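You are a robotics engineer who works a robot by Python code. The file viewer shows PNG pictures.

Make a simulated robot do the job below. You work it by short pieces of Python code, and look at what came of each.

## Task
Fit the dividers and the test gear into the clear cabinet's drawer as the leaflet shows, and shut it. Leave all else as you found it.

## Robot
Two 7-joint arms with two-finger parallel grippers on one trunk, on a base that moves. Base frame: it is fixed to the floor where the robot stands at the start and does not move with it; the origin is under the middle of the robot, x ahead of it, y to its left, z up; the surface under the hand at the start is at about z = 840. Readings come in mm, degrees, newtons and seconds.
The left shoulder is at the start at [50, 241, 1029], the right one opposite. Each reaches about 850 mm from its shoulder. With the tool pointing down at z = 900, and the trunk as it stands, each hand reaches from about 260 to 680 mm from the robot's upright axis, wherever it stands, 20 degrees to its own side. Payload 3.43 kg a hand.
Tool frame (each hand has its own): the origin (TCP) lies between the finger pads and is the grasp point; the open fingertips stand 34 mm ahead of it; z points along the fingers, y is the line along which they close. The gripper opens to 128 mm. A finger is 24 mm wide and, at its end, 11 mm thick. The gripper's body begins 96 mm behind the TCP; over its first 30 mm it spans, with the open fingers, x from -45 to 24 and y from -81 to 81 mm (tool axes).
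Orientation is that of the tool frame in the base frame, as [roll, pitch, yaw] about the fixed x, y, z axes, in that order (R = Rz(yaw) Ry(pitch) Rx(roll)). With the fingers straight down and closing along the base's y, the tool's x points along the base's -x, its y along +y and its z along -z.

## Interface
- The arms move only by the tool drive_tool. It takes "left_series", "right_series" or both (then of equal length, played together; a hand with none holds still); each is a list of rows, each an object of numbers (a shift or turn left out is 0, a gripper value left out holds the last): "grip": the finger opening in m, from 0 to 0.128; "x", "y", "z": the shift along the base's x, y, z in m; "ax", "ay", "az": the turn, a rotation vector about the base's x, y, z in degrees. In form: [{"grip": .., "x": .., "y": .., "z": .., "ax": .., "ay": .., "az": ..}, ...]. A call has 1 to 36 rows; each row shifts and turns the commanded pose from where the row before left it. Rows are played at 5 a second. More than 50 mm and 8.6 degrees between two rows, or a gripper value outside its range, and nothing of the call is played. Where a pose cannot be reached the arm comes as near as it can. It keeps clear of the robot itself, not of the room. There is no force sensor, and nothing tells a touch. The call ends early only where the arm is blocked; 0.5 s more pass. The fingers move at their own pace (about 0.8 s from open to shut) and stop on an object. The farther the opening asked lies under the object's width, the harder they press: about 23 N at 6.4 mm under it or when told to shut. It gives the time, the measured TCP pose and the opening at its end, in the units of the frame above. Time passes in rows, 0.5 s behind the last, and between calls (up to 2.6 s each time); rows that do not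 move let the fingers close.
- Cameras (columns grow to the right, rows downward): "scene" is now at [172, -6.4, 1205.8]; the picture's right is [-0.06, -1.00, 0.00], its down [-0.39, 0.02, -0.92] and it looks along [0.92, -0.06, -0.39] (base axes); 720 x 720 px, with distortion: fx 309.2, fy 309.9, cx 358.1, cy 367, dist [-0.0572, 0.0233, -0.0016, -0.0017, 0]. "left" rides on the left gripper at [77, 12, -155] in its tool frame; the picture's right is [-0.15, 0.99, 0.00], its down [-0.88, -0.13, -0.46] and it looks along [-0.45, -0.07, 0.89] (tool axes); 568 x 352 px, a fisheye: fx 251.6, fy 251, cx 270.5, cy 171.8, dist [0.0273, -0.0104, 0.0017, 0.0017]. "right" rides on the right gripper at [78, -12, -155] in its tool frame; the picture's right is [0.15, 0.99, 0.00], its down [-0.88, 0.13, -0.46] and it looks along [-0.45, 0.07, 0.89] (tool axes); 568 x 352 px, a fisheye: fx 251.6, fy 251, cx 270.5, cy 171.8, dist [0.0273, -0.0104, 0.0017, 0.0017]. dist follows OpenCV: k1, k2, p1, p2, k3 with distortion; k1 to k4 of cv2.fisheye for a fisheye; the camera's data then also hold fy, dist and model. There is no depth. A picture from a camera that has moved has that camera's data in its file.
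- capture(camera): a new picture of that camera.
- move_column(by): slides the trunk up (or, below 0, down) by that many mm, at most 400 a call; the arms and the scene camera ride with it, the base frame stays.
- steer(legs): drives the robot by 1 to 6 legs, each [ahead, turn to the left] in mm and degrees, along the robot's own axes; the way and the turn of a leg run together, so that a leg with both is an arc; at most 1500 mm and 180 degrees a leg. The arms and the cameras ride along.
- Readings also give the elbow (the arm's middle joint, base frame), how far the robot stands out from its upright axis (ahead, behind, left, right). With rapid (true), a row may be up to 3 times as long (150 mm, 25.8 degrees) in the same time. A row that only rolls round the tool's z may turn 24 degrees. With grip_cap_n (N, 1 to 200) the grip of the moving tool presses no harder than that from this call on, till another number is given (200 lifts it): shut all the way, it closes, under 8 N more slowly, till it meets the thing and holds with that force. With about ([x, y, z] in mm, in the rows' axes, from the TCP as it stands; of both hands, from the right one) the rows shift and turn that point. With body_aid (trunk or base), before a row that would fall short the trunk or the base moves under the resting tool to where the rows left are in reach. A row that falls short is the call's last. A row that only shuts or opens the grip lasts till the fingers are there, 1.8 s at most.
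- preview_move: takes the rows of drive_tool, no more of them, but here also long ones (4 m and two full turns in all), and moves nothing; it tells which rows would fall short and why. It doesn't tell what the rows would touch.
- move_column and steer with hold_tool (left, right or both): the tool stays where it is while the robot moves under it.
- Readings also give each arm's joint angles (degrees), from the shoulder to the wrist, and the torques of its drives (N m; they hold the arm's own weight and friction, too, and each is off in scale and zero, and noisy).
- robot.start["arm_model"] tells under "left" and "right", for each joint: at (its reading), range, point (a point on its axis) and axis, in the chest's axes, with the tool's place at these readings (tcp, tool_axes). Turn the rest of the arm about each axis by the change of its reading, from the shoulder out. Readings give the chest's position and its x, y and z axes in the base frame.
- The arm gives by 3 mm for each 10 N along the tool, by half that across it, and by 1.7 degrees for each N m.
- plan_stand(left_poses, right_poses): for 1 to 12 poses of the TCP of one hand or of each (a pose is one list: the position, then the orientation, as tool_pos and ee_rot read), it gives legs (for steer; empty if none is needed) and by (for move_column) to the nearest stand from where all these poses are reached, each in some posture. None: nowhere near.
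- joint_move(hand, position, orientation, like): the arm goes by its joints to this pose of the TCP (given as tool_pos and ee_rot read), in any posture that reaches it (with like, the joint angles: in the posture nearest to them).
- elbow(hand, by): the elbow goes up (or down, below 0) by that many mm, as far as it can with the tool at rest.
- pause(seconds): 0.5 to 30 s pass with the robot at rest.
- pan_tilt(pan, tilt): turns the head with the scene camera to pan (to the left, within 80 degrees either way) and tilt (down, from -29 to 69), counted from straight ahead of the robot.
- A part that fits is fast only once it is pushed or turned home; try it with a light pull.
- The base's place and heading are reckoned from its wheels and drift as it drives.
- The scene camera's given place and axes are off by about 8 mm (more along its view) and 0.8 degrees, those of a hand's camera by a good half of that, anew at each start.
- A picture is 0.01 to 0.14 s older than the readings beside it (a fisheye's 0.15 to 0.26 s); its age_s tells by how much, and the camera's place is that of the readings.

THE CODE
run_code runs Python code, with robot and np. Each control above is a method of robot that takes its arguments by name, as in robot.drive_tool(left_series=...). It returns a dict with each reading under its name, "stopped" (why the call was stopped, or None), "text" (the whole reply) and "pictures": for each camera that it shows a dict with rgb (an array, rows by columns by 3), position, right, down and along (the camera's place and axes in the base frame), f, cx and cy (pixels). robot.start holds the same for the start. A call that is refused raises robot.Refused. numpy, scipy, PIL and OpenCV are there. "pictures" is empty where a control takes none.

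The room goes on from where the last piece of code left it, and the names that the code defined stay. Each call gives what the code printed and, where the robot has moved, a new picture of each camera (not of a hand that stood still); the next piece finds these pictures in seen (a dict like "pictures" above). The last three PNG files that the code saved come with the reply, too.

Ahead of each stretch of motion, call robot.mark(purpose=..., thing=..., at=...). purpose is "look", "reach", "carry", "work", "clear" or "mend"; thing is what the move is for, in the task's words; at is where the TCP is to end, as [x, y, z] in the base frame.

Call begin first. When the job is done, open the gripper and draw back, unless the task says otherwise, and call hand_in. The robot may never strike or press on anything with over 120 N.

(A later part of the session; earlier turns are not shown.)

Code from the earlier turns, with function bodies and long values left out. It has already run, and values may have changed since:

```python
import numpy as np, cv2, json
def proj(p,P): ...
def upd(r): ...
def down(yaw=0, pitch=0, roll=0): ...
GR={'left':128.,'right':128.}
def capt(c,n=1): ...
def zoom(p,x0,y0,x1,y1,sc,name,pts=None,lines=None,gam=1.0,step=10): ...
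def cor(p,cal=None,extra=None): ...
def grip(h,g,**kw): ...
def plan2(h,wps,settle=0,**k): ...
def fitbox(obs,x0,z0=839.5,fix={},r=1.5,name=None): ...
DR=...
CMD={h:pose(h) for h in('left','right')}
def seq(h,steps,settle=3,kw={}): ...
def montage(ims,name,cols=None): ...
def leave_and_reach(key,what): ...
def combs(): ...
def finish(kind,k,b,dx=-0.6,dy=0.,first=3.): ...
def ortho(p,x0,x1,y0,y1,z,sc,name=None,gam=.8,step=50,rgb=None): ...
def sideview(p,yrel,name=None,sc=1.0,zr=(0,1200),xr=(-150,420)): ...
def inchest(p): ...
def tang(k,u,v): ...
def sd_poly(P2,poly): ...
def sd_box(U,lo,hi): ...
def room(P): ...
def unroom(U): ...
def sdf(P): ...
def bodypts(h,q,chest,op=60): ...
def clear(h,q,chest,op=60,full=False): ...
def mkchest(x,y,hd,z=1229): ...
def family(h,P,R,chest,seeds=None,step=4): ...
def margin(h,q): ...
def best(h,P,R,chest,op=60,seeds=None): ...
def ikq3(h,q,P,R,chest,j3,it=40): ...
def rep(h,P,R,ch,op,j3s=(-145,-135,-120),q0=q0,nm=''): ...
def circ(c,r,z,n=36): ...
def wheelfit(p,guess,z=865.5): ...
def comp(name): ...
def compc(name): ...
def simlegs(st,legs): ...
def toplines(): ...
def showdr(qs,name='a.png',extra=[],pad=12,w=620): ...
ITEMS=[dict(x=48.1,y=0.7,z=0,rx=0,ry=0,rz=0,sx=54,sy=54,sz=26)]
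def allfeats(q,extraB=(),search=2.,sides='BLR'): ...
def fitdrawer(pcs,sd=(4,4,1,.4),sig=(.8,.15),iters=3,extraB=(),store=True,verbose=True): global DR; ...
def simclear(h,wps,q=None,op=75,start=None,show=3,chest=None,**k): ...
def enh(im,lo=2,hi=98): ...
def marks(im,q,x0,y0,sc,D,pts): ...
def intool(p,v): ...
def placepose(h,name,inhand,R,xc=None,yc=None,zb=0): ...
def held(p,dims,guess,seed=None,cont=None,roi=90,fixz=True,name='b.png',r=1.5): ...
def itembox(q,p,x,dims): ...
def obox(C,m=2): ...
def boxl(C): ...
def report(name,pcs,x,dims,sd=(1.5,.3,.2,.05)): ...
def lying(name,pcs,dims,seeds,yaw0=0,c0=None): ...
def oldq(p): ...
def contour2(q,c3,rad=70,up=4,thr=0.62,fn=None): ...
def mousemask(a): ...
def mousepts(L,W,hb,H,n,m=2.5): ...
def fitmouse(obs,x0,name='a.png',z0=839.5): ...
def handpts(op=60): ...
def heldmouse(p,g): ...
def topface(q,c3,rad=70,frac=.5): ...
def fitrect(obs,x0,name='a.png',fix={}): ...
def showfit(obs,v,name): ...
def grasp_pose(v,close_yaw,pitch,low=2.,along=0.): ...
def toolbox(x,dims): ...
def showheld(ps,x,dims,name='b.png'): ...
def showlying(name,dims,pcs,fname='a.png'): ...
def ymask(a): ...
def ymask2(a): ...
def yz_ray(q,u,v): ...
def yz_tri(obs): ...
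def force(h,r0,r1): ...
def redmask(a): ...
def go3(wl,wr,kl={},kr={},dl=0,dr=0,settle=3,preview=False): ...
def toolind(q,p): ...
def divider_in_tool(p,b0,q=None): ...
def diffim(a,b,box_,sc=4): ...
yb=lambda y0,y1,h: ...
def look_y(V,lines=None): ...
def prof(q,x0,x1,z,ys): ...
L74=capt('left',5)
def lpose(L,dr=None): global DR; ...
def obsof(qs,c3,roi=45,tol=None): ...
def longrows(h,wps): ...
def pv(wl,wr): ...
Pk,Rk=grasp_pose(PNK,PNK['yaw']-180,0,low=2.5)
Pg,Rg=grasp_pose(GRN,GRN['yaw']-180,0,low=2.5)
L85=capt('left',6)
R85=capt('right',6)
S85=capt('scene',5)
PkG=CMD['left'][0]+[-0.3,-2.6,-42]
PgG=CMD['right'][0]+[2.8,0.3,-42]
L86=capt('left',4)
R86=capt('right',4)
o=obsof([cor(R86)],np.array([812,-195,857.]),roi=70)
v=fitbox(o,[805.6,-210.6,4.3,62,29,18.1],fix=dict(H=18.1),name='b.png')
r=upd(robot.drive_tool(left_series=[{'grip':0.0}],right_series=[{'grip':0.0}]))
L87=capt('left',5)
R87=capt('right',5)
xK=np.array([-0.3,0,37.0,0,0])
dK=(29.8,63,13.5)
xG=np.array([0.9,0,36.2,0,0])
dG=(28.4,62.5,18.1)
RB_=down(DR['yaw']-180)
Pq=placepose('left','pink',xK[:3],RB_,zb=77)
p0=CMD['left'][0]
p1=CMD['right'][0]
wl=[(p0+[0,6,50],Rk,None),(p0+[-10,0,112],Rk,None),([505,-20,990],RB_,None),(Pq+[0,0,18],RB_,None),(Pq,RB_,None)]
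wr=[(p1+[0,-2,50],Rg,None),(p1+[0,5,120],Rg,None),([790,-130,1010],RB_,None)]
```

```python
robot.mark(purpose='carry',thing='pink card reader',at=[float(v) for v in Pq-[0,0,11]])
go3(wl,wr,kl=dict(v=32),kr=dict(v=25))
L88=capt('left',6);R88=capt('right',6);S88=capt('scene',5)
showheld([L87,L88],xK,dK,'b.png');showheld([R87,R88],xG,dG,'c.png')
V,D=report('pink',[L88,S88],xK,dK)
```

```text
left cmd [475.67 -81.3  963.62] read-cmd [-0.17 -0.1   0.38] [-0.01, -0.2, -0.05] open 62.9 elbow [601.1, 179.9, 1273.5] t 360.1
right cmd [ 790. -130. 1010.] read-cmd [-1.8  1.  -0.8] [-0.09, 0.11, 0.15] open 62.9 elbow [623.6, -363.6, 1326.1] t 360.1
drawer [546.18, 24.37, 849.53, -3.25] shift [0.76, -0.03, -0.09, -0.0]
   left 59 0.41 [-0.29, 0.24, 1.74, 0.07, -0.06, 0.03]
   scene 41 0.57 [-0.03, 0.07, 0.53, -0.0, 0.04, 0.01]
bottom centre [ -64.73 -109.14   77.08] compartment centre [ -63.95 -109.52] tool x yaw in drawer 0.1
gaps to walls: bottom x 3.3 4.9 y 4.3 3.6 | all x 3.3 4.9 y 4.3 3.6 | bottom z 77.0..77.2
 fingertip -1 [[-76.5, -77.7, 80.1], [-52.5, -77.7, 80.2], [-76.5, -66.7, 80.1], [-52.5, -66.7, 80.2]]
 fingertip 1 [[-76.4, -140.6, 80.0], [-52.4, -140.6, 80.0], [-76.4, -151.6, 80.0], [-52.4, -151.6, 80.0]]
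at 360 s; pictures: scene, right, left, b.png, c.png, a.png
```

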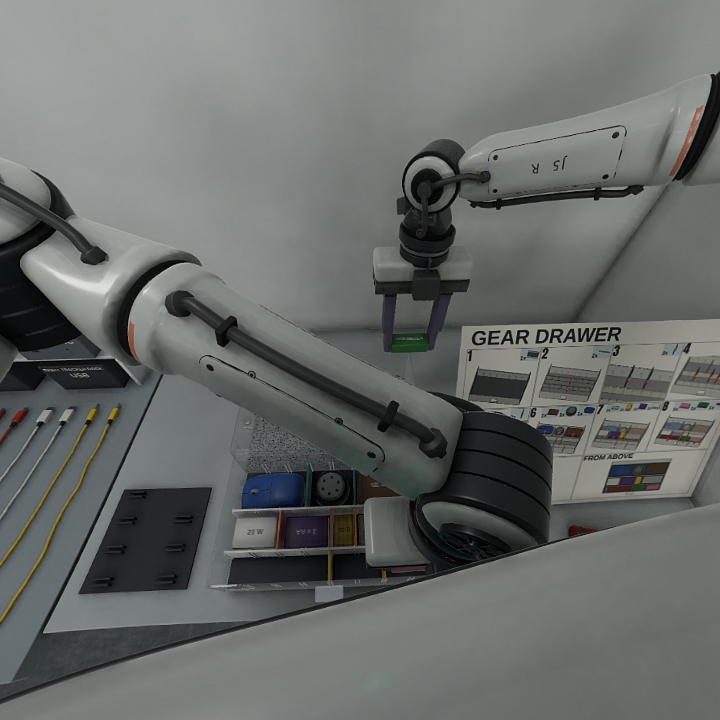

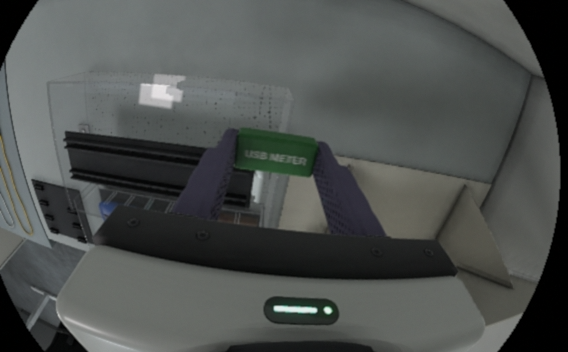

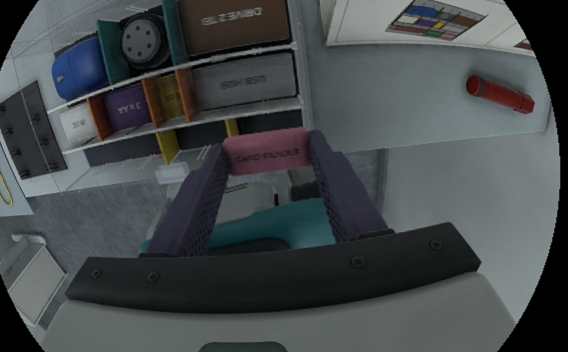

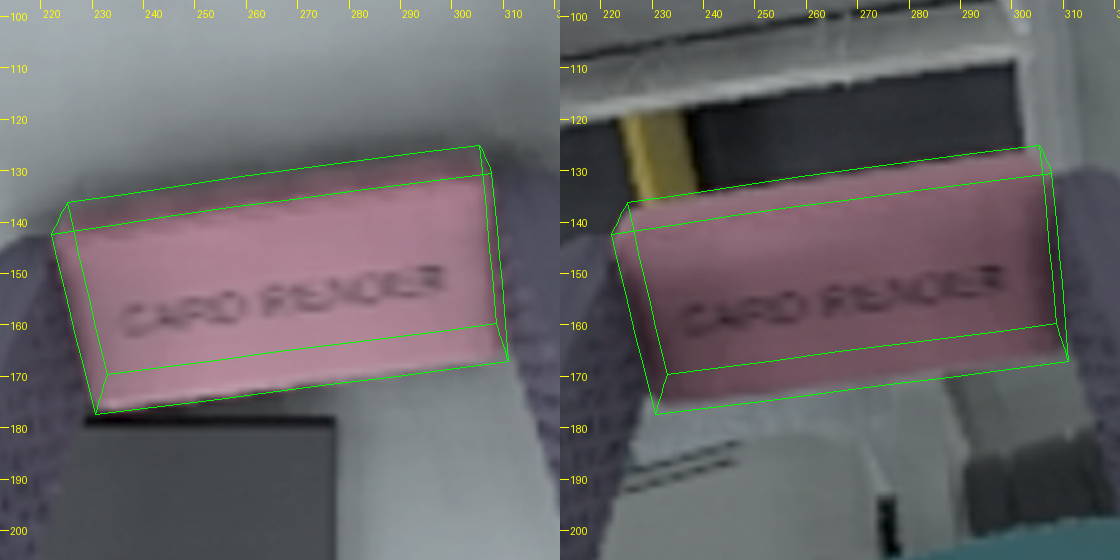

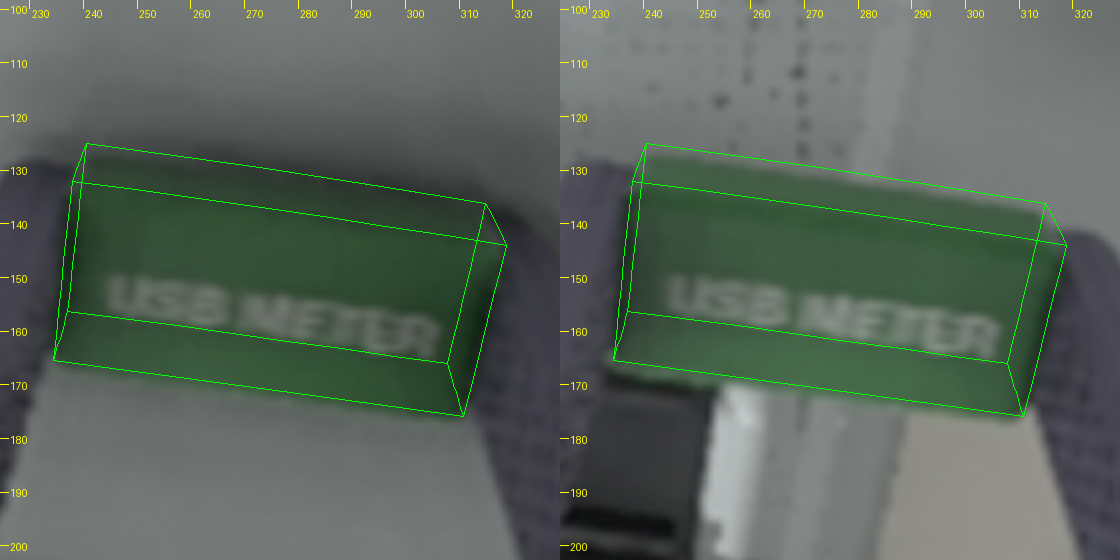

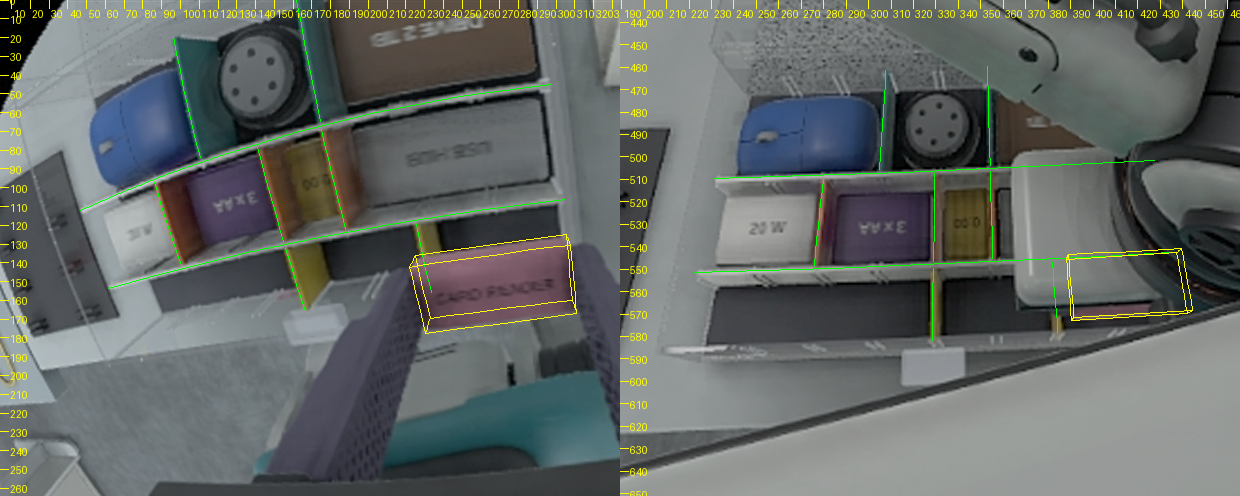

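```python
r=seq('left',[([0.7,-0.2,-11.8],[0,0,0],None,3)],settle=2)
L89=capt('left',5);S89=capt('scene',5)
print(force('left',L88['r'],L89['r']))
V,D=report('pink',[L89,S89],xK,dK)
showheld([L88,L89],xK,dK)
```

```text
left cmd [476.36 -81.54 951.82] read-cmd [ 0.64 -1.66 -0.72] [-0.01, -0.2, -0.05] open 62.9 elbow [596.9, 179.9, 1269.9] t 361.2
[0.2 0.9 3.7]
drawer [545.91, 24.4, 849.45, -3.25] shift [-0.27, 0.01, -0.08, 0.0]
   left 63 0.57 [0.21, -0.19, 1.58, -0.0, 0.05, 0.0]
   scene 42 0.56 [-0.09, 0.06, 0.37, 0.0, 0.06, -0.01]
bottom centre [ -63.02 -110.37   66.35] compartment centre [ -63.95 -109.52] tool x yaw in drawer 0.1
gaps to walls: bottom x 5.0 3.2 y 3.1 4.8 | all x 5.0 3.2 y 3.1 4.8 | bottom z 66.3..66.4
 fingertip -1 [[-74.8, -78.9, 69.4], [-50.8, -78.9, 69.4], [-74.8, -67.9, 69.4], [-50.8, -67.9, 69.5]]
 fingertip 1 [[-74.7, -141.8, 69.3], [-50.7, -141.8, 69.3], [-74.7, -152.8, 69.3], [-50.7, -152.8, 69.3]]
at 361 s; pictures: scene, left, a.png, b.png
```

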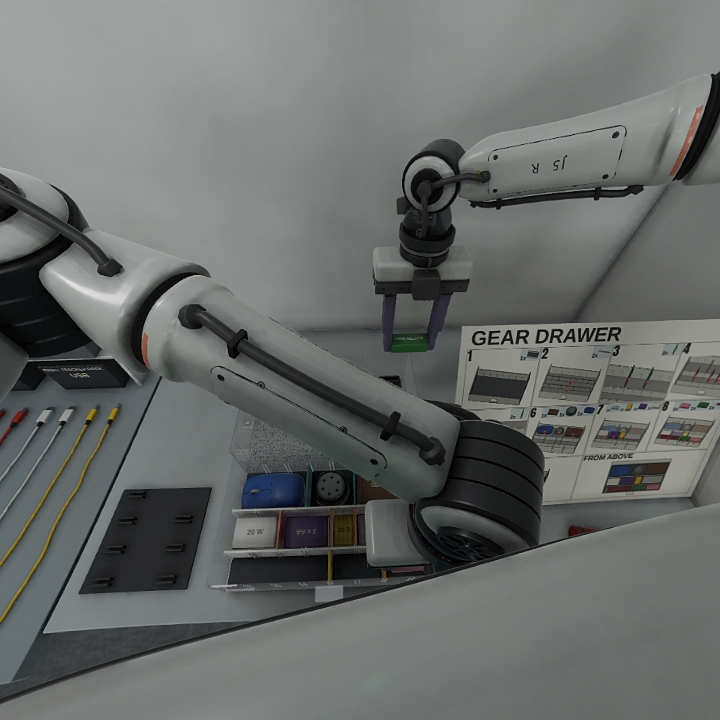

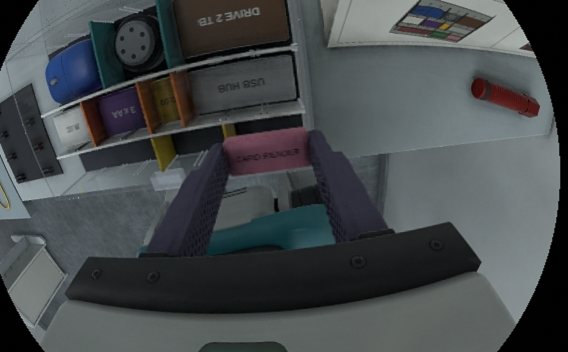

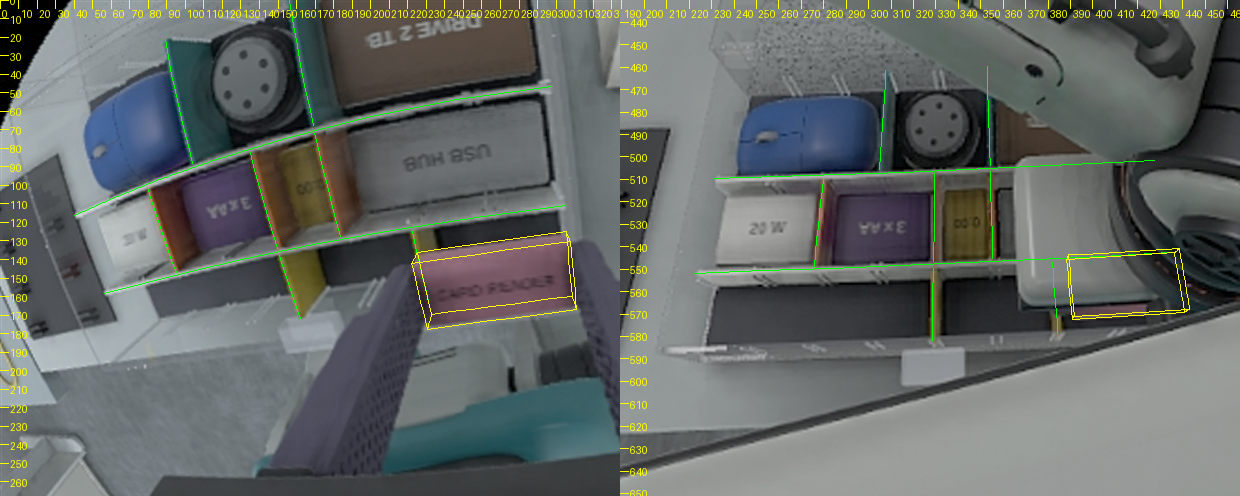

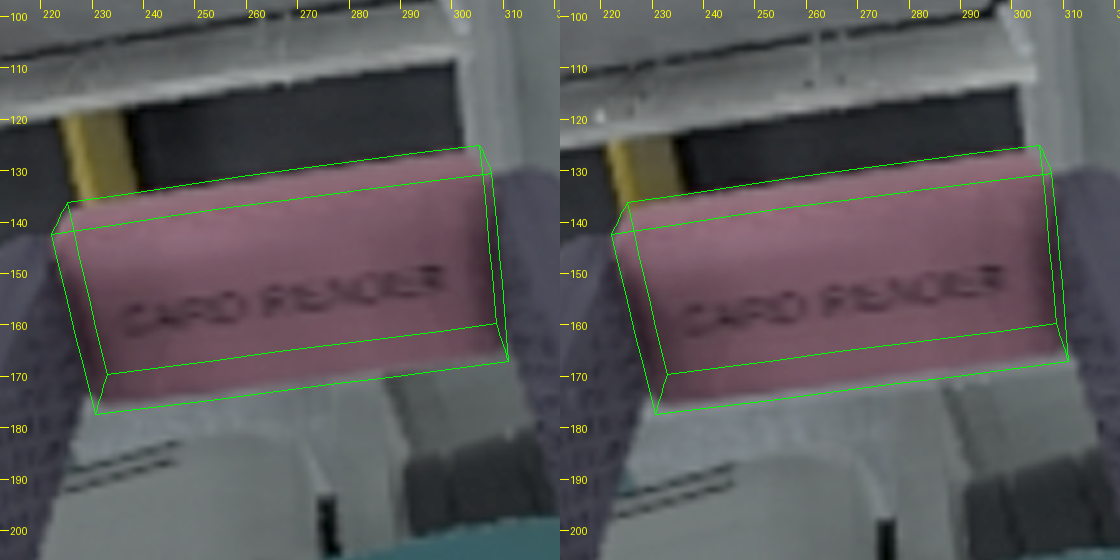

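```python
r=seq('left',[([-0.6,0.6,1.6],[0,0,0],None,1)],settle=2)
L90=capt('left',5);S90=capt('scene',5)
f=force('left',L88['r'],L90['r']);print(f)
V,D=report('pink',[L90,S90],xK,dK)
c=D[:4].mean(0)[:2]-compc('pink');print(c)
if abs(f[2])<2 and np.abs(c).max()<1.2:
    robot.mark(purpose='clear',thing='pink card reader',at=[float(v) for v in CMD['left'][0]])
    grip('left',75)
    L91=capt('left',5);S91=capt('scene',5)
    bK=showlying('pink',(63,29.8,13.5),[L91,S91])
```

```text
left cmd [475.79 -80.91 953.42] read-cmd [ 0.51 -1.29  0.38] [-0.01, -0.2, -0.05] open 62.9 elbow [603.3, 179.1, 1271.2] t 361.9
[0.4 0.3 0.4]
drawer [545.98, 24.43, 849.41, -3.25] shift [0.07, 0.04, -0.04, -0.0]
   left 58 0.48 [0.01, -0.42, 0.59, -0.03, -0.09, 0.01]
   scene 42 0.52 [-0.06, 0.01, 0.35, -0.0, 0.06, -0.0]
bottom centre [ -64.04 -110.17   67.39] compartment centre [ -63.95 -109.52] tool x yaw in drawer 0.1
gaps to walls: bottom x 4.0 4.2 y 3.3 4.6 | all x 4.0 4.2 y 3.3 4.6 | bottom z 67.3..67.5
 fingertip -1 [[-75.8, -78.7, 70.3], [-51.8, -78.7, 70.4], [-75.8, -67.7, 70.3], [-51.8, -67.7, 70.4]]
 fingertip 1 [[-75.7, -141.6, 70.4], [-51.7, -141.6, 70.4], [-75.7, -152.6, 70.4], [-51.7, -152.6, 70.5]]
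[-0.09 -0.65]
left opening 75.0 [476.3, -82.0, 953.6] None
at 363 s; pictures: scene, left, a.png
```

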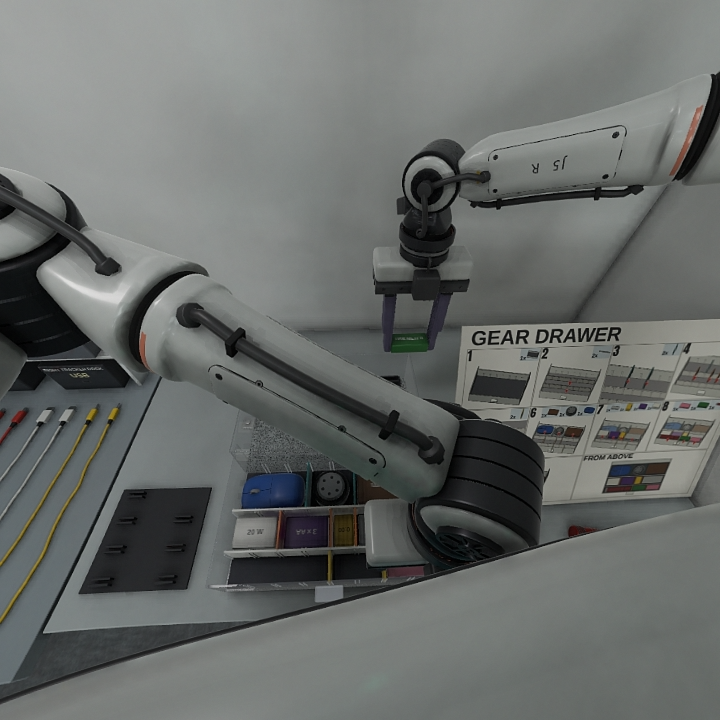

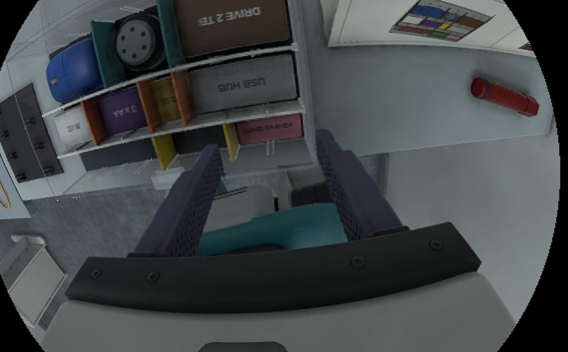

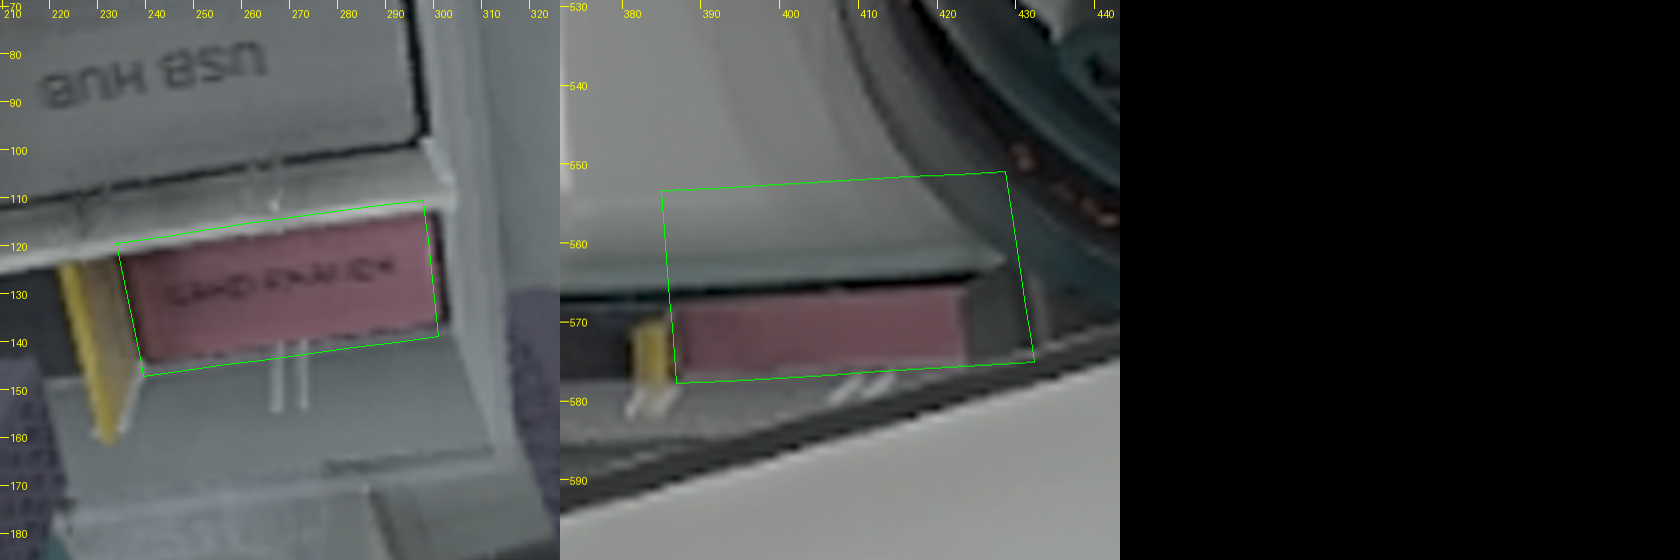

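```python
ITEMS.append(bK) if not any(abs(i['y']-bK['y'])<5 and abs(i['x']-bK['x'])<5 for i in ITEMS) else None
xG=np.array([-0.2,0,36.2,0,0]);dG=(28.0,62.9,18.1)
showheld([R88],xG,dG,'c.png')
Pq=placepose('right','green',xG[:3],RB_,zb=72);print(Pq)
p0=CMD['left'][0];p1=CMD['right'][0]
wl=[(p0+[2,4,35],RB_,None),([500,120,995],RB_,None),([490,260,995],RB_,None)]
wr=[([770,-50,1010],RB_,None),([640,-10,1005],RB_,None),(Pq+[8,0,28],RB_,None),(Pq,RB_,None)]
q=simclear('left',wl,op=75,show=0);q=simclear('right',wr,op=63,show=3,v=32);go3(wl,wr,kr=dict(v=32),dr=3,preview=True)
```

```text
[480.28  -8.17 957.61]
11 rows, err 32.7 {}
   0 [ 786 -115 1010] [ 112   32 -119   94  -71   73   64] el [ 626 -356 1327] err 0.0
   3 [ 742  -42 1009] [ 113   23 -117   98  -71   71   76] el [ 639 -309 1337] err 0.0
   6 [ 651  -15 1005] [ 116   20 -116  113  -72   66   94] el [ 636 -292 1356] err 0.0
   9 [557  -9 994] [ 119   15 -114  128  -76   61  114] el [ 632 -263 1372] err 0.0
   12 [483  -8 968] [ 119    4 -114  137  -84   55  135] el [ 631 -207 1374] err 0.0
   13 [480  -8 958] [ 118    3 -116  137  -87   54  137] el [ 633 -199 1369] err 0.0
14 rows, err 0.0 {'h:leaflet': (31, 'body', 1), 'h:cab': (34, 'finger', 5)}
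20 rows; hands apart (88, 0, 'wrist', 'upper') [ 139.   52. -145.  141.  104.  -63. -120.] [ 118.    3. -116.  137.  -87.   54.  137.]
left hand would fall short: row 8, 9, 10, 11 (row 8: joint 4 at its end (1 is at the shoulder); short by 39.0 mm and 0.0 degrees; the last pose is in reach with the trunk moved by -150.0 mm; with body_aid the robot looks for a place from which the rows are in reach)
at 363 s; pictures: scene, c.png
```

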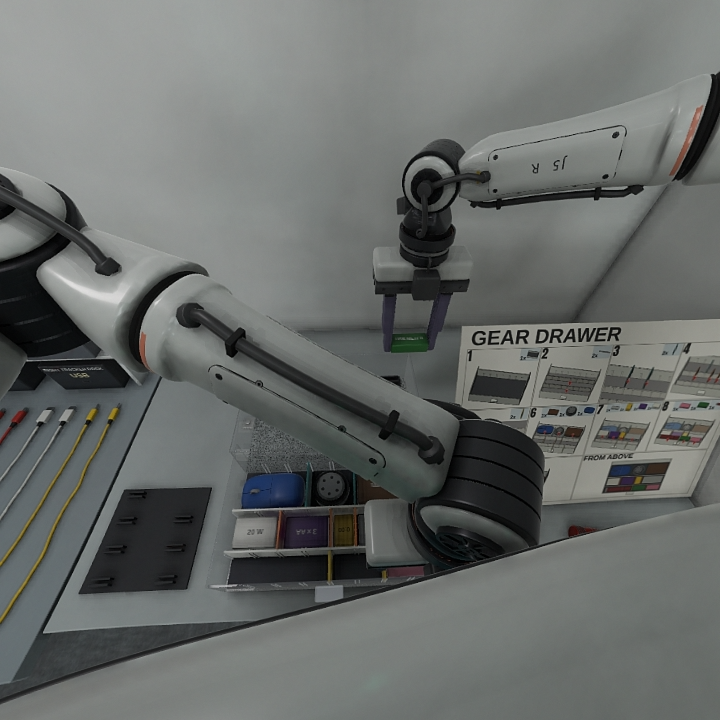

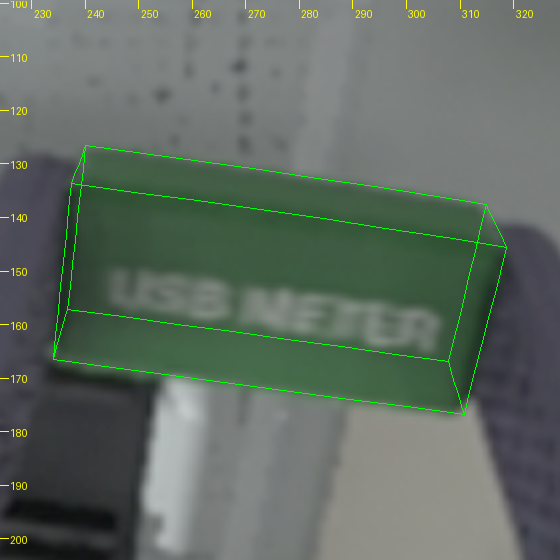

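```python
wl=[(p0+[4,6,38],RB_,None),([555,110,1000],RB_,None),([580,265,1000],RB_,None)]
q=simclear('left',wl,op=75,show=0);go3(wl,wr,kr=dict(v=32),dr=3,preview=True)
a=robot.preview_move(left_series=plan2('left',wl,start=CMD['left'])[0])['text']
if 'every row' in a:
    robot.mark(purpose='carry',thing='green USB meter',at=[float(v) for v in Pq-[0,0,30]])
    go3(wl,wr,kr=dict(v=32),dr=3)
    L92=capt('left',6);R92=capt('right',6);S92=capt('scene',5)
    showheld([R88,R92],xG,dG,'c.png')
    V,D=report('green',[R92,S92,L92],xG,dG)
```

```text
11 rows, err 0.0 {}
20 rows; hands apart (76, 6, 'cam', 'body') [ 105.   61. -106.  133.   94.  -83. -120.] [ 118.    3. -116.  137.  -87.   54.  137.]
every row is in reach
left cmd [ 580.  265. 1000.] read-cmd [-0.7 -1.3 -0.7] [-0.01, -0.2, -0.05] open 75.0 elbow [429.0, 524.4, 1271.6] t 367.0
right cmd [480.28  -8.17 957.61] read-cmd [-3.38 -2.23 -0.91] [-0.09, 0.11, 0.15] open 62.9 elbow [633.9, -196.9, 1367.2] t 367.0
drawer [545.62, 24.48, 849.4, -3.26] shift [-0.37, 0.03, -0.01, -0.01]
   right 59 0.58 [0.02, 0.38, 0.08, 0.03, 0.01, 0.06]
   scene 0 0.00 [-0.0, -0.0, -0.0, -0.0, 0.0, 0.0]
   left 46 0.17 [0.13, -0.68, 0.28, -0.09, 0.02, 0.07]
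bottom centre [-66.48 -37.34  71.6 ] compartment centre [-63.95 -36.27] tool x yaw in drawer 0.2
gaps to walls: bottom x 2.4 7.5 y 2.2 4.3 | all x 2.4 7.5 y 2.2 4.3 | bottom z 71.6..71.6
 fingertip -1 [[-78.4, -5.9, 73.8], [-54.4, -5.8, 73.8], [-78.5, 5.1, 73.8], [-54.5, 5.2, 73.8]]
 fingertip 1 [[-78.2, -68.8, 73.8], [-54.2, -68.7, 73.8], [-78.1, -79.8, 73.8], [-54.1, -79.7, 73.8]]
at 367 s; pictures: scene, right, left, c.png, a.png
```

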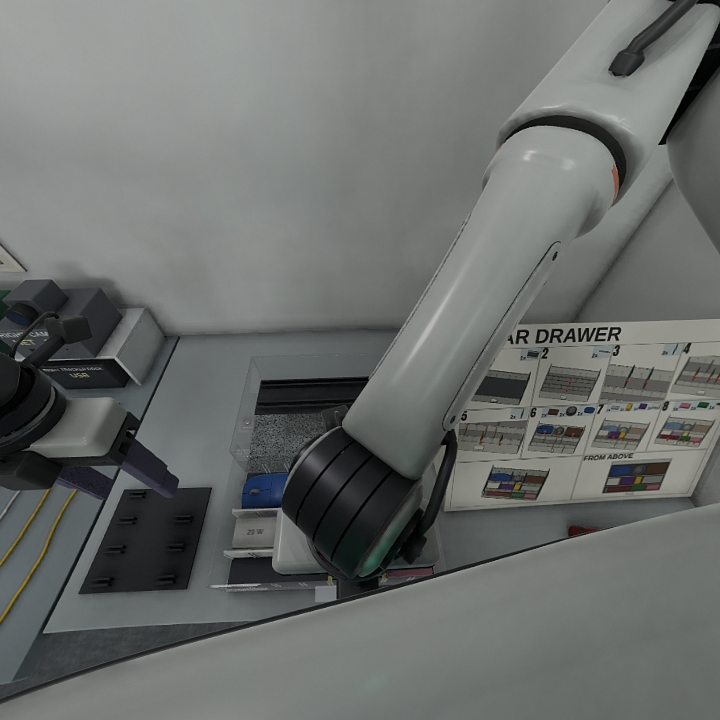

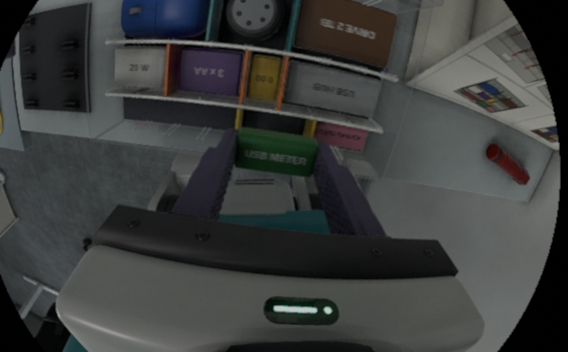

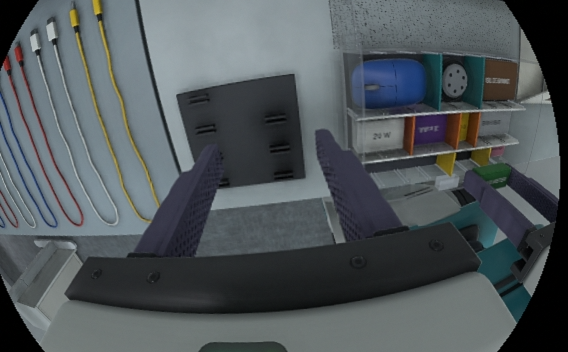

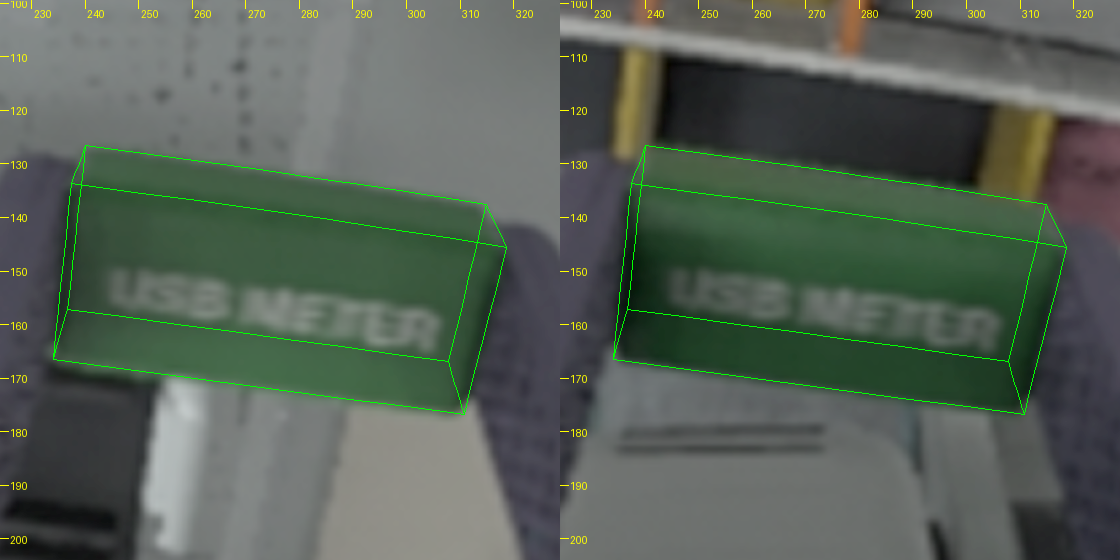

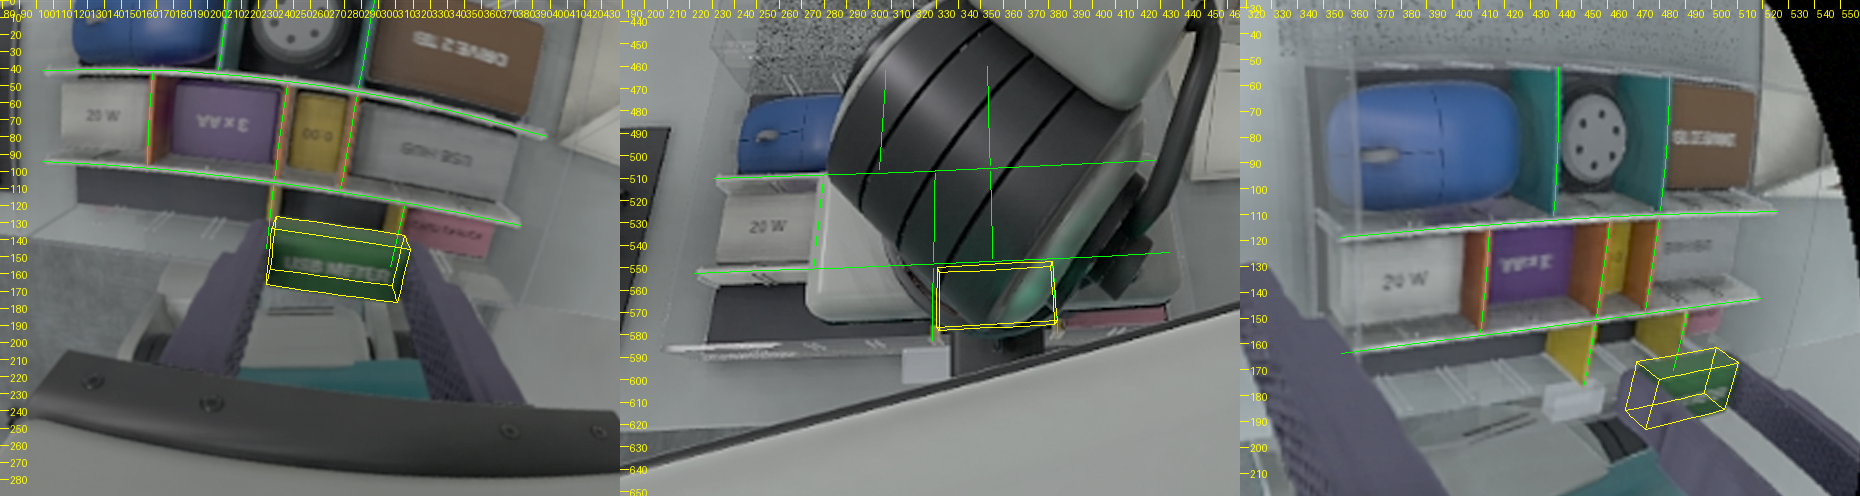

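```python
r=seq('right',[([2.3,0.9,-3],[0,0,0],None,1),([0,0,-19],[0,0,0],None,3),([0,0,-5.5],[0,0,0],None,2)],settle=2)
L93=capt('left',6);R93=capt('right',6);S93=capt('scene',3)
print(force('right',R92['r'],R93['r']))
showheld([R92,R93],xG,dG,'c.png')
V,D=report('green',[R93,L93],xG,dG)
```

```text
right cmd [482.63  -7.4  930.11] read-cmd [-2.43 -0.2  -1.01] [-0.1, 0.01, 0.25] open 62.9 elbow [638.5, -185.4, 1344.9] t 368.7
[-0.2 -0.2  1.9]
drawer [544.62, 24.62, 849.3, -3.26] shift [-1.0, 0.09, -0.09, -0.0]
   right 55 0.71 [0.86, -0.56, 2.05, 0.01, 0.12, -0.05]
   left 43 0.21 [-0.47, -0.45, 0.29, -0.07, 0.07, 0.05]
bottom centre [-63.87 -34.77  45.03] compartment centre [-63.95 -36.27] tool x yaw in drawer 0.2
gaps to walls: bottom x 5.0 4.8 y 4.8 1.8 | all x 5.0 4.8 y 4.8 1.8 | bottom z 45.0..45.1
 fingertip -1 [[-75.8, -3.4, 47.3], [-51.8, -3.3, 47.2], [-75.8, 7.6, 47.3], [-51.8, 7.7, 47.2]]
 fingertip 1 [[-75.5, -66.3, 47.2], [-51.5, -66.2, 47.2], [-75.5, -77.3, 47.2], [-51.5, -77.2, 47.2]]
at 369 s; pictures: scene, right, c.png, a.png
```

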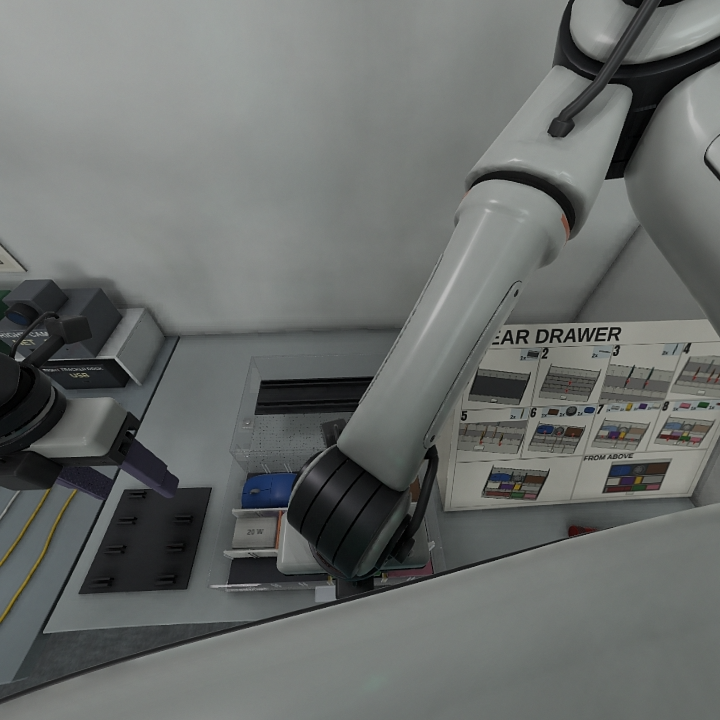

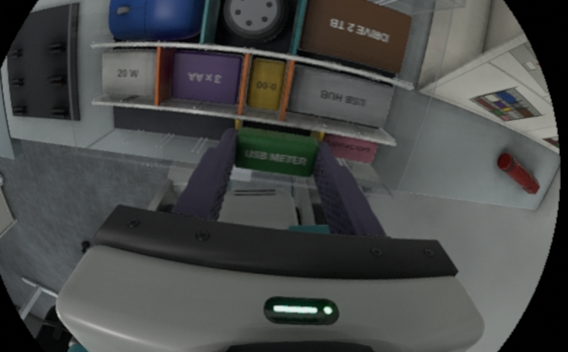

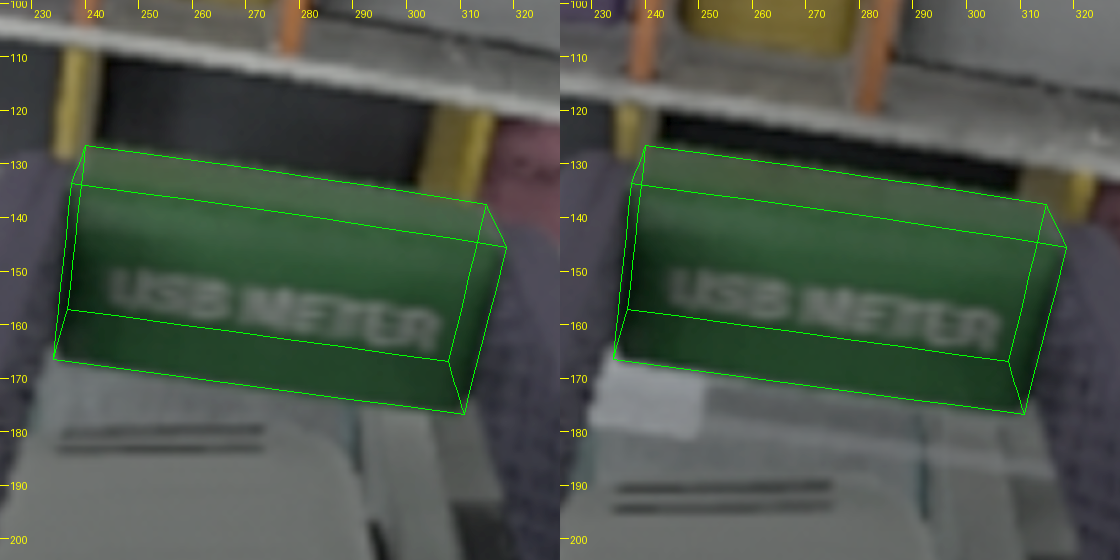

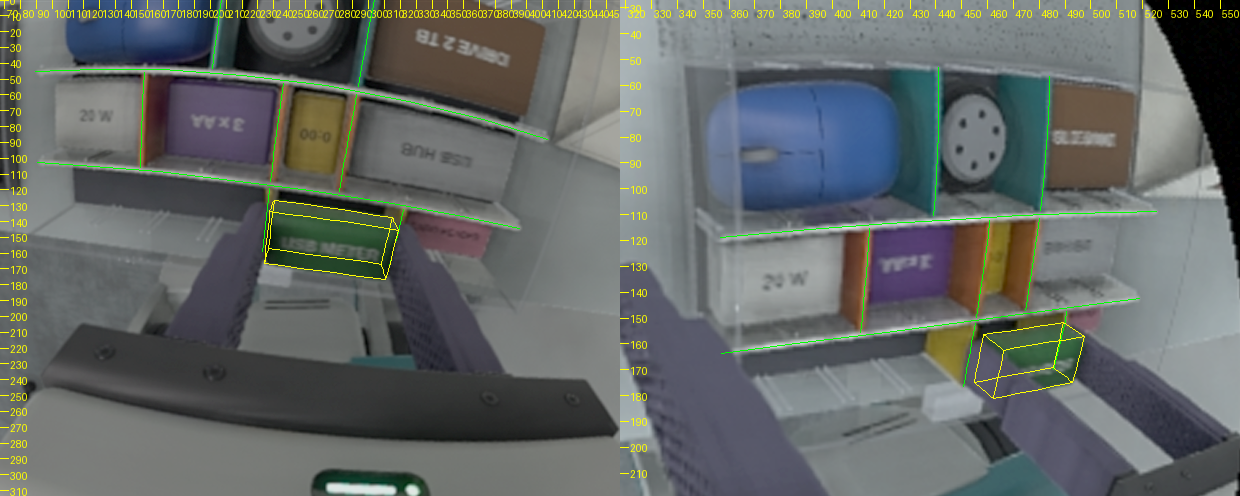

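```python
r=seq('right',[([0,-1.4,-2.2],[0,0,0],None,1)],settle=2)
L94=capt('left',6);R94=capt('right',6)
f=force('right',R93['r'],R94['r']);print(f,force('right',R92['r'],R94['r']))
V,D=report('green',[R94,L94],xG,dG)
c=D[:4].mean(0)[:2]-compc('green');print(c)
if abs(f[2])<2 and np.abs(c).max()<1.1:
    robot.mark(purpose='clear',thing='green USB meter',at=[float(v) for v in CMD['right'][0]])
    grip('right',75)
    R95=capt('right',5);L95=capt('left',5)
    bG=showlying('green',(62.9,28,18.1),[R95,L95])
```

```text
right cmd [482.55  -8.8  927.91] read-cmd [-2.25  0.   -1.01] [-0.09, 0.11, 0.25] open 62.9 elbow [640.0, -186.8, 1345.4] t 369.4
[ 0.4  0.8 -4.1] [ 0.1  0.6 -2.2]
drawer [544.78, 24.58, 849.27, -3.27] shift [0.15, -0.04, -0.04, -0.01]
   right 51 0.55 [0.28, 0.9, 0.66, 0.17, 0.16, -0.01]
   left 43 0.16 [-0.33, -0.5, 0.24, -0.08, 0.06, 0.05]
bottom centre [-63.76 -35.58  42.72] compartment centre [-63.95 -36.27] tool x yaw in drawer 0.2
gaps to walls: bottom x 5.1 4.7 y 4.0 2.6 | all x 5.1 4.7 y 3.9 2.6 | bottom z 42.7..42.8
 fingertip -1 [[-75.7, -4.2, 45.0], [-51.7, -4.1, 44.9], [-75.7, 6.8, 45.0], [-51.7, 6.9, 44.9]]
 fingertip 1 [[-75.4, -67.1, 44.9], [-51.4, -67.0, 44.9], [-75.4, -78.1, 44.9], [-51.4, -78.0, 44.9]]
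[0.19 0.69]
at 369 s; pictures: scene, a.png
```

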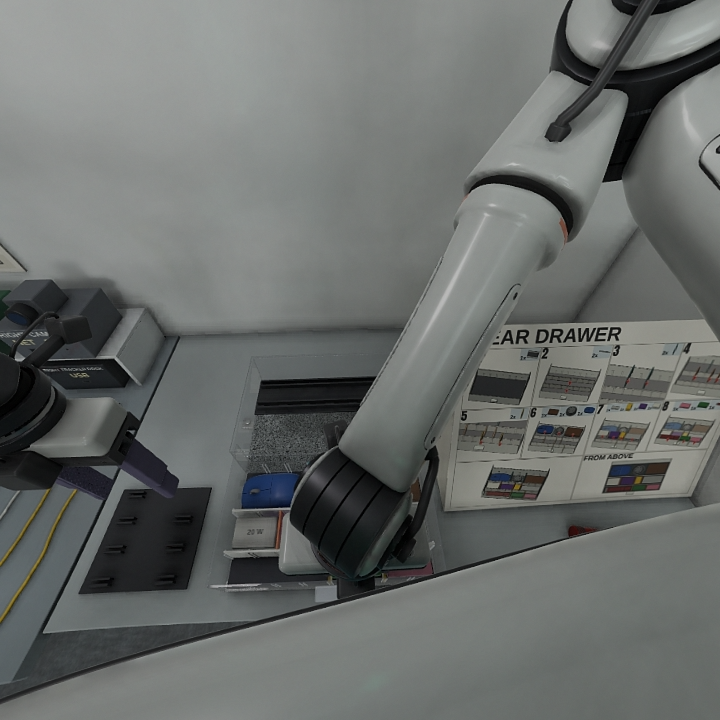

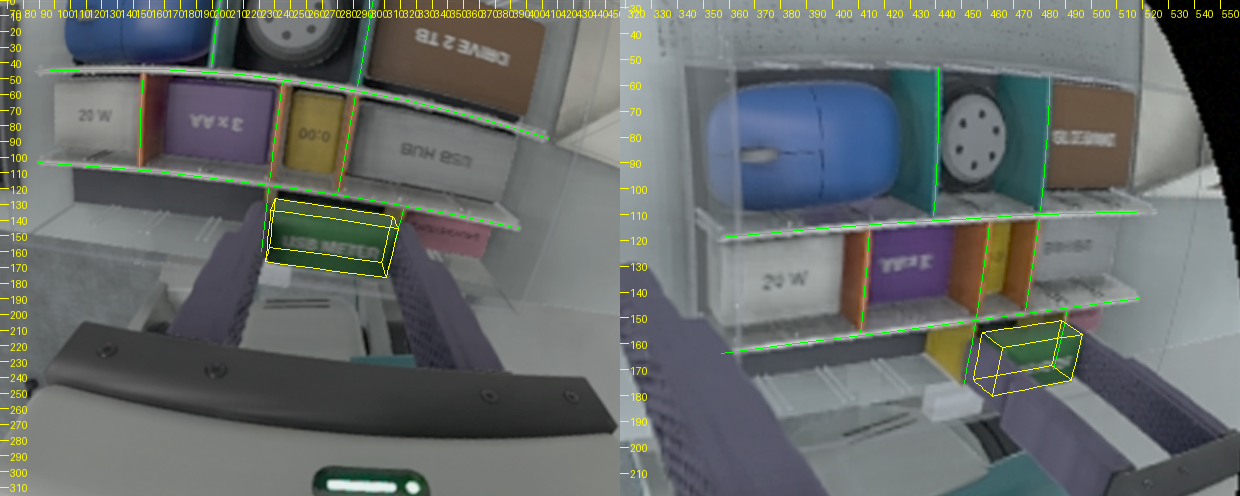

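```python
robot.mark(purpose='clear',thing='green USB meter',at=[float(v) for v in CMD['right'][0]])
grip('right',75)
R95=capt('right',5);L95=capt('left',5)
bG=showlying('green',(62.9,28,18.1),[R95,L95])
```

```text
right opening 74.9 [480.4, -8.8, 927.0] None
at 370 s; pictures: scene, right, a.png
```

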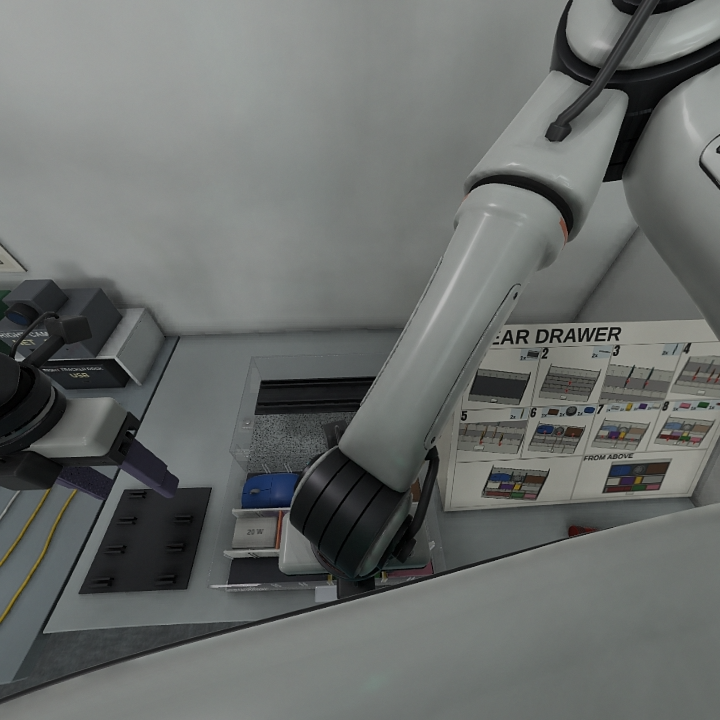

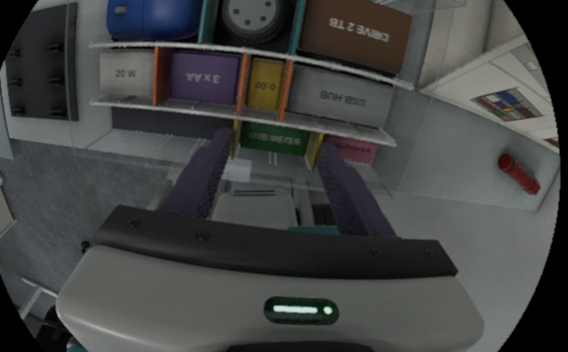

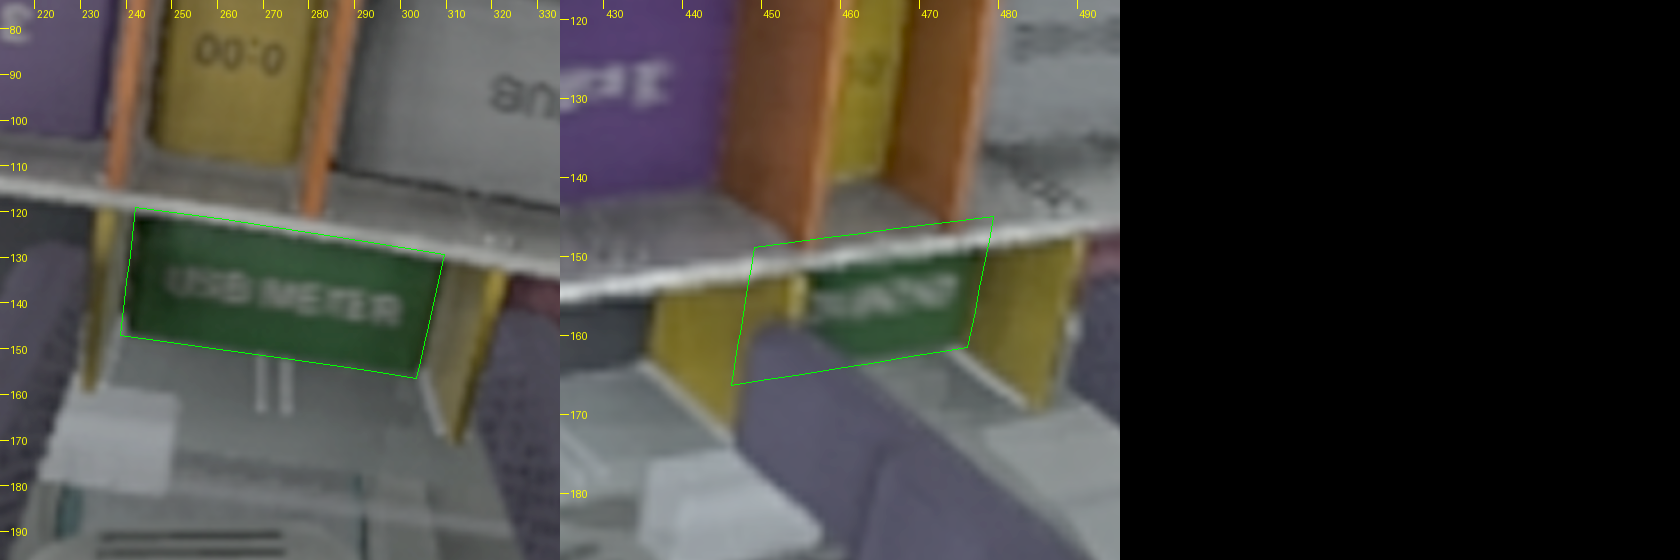

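```python
ITEMS.append(bG) if not any(abs(i['y']-bG['y'])<5 and abs(i['x']-bG['x'])<5 for i in ITEMS) else None
TQ=[fitdrawer([p_],sd=(.5,.1,.1,.01),sig=(1.,.15),store=False,verbose=False)[0] for p_ in(L88,L74,R92,R95)]
tl=[[488,-341,852.5],[453,-471,853]]
ims=[]
for q in TQ:
    c=np.array([470.5,-406,852.]);u,v=proj(q,c)[0];s=55
    ims.append(zoom(q,u-s,v-s*.7,u+s,v+s*.7,400/s,None,gam=.7,lines=[tl]))
montage(ims,'a.png',2)
montage([zoom(S85,595,445,695,505,9,None),zoom(S85,650,395,720,455,9*10/7,None).resize((900,771))],'b.png',2)
```

```text
at 370 s; pictures: a.png, b.png
```

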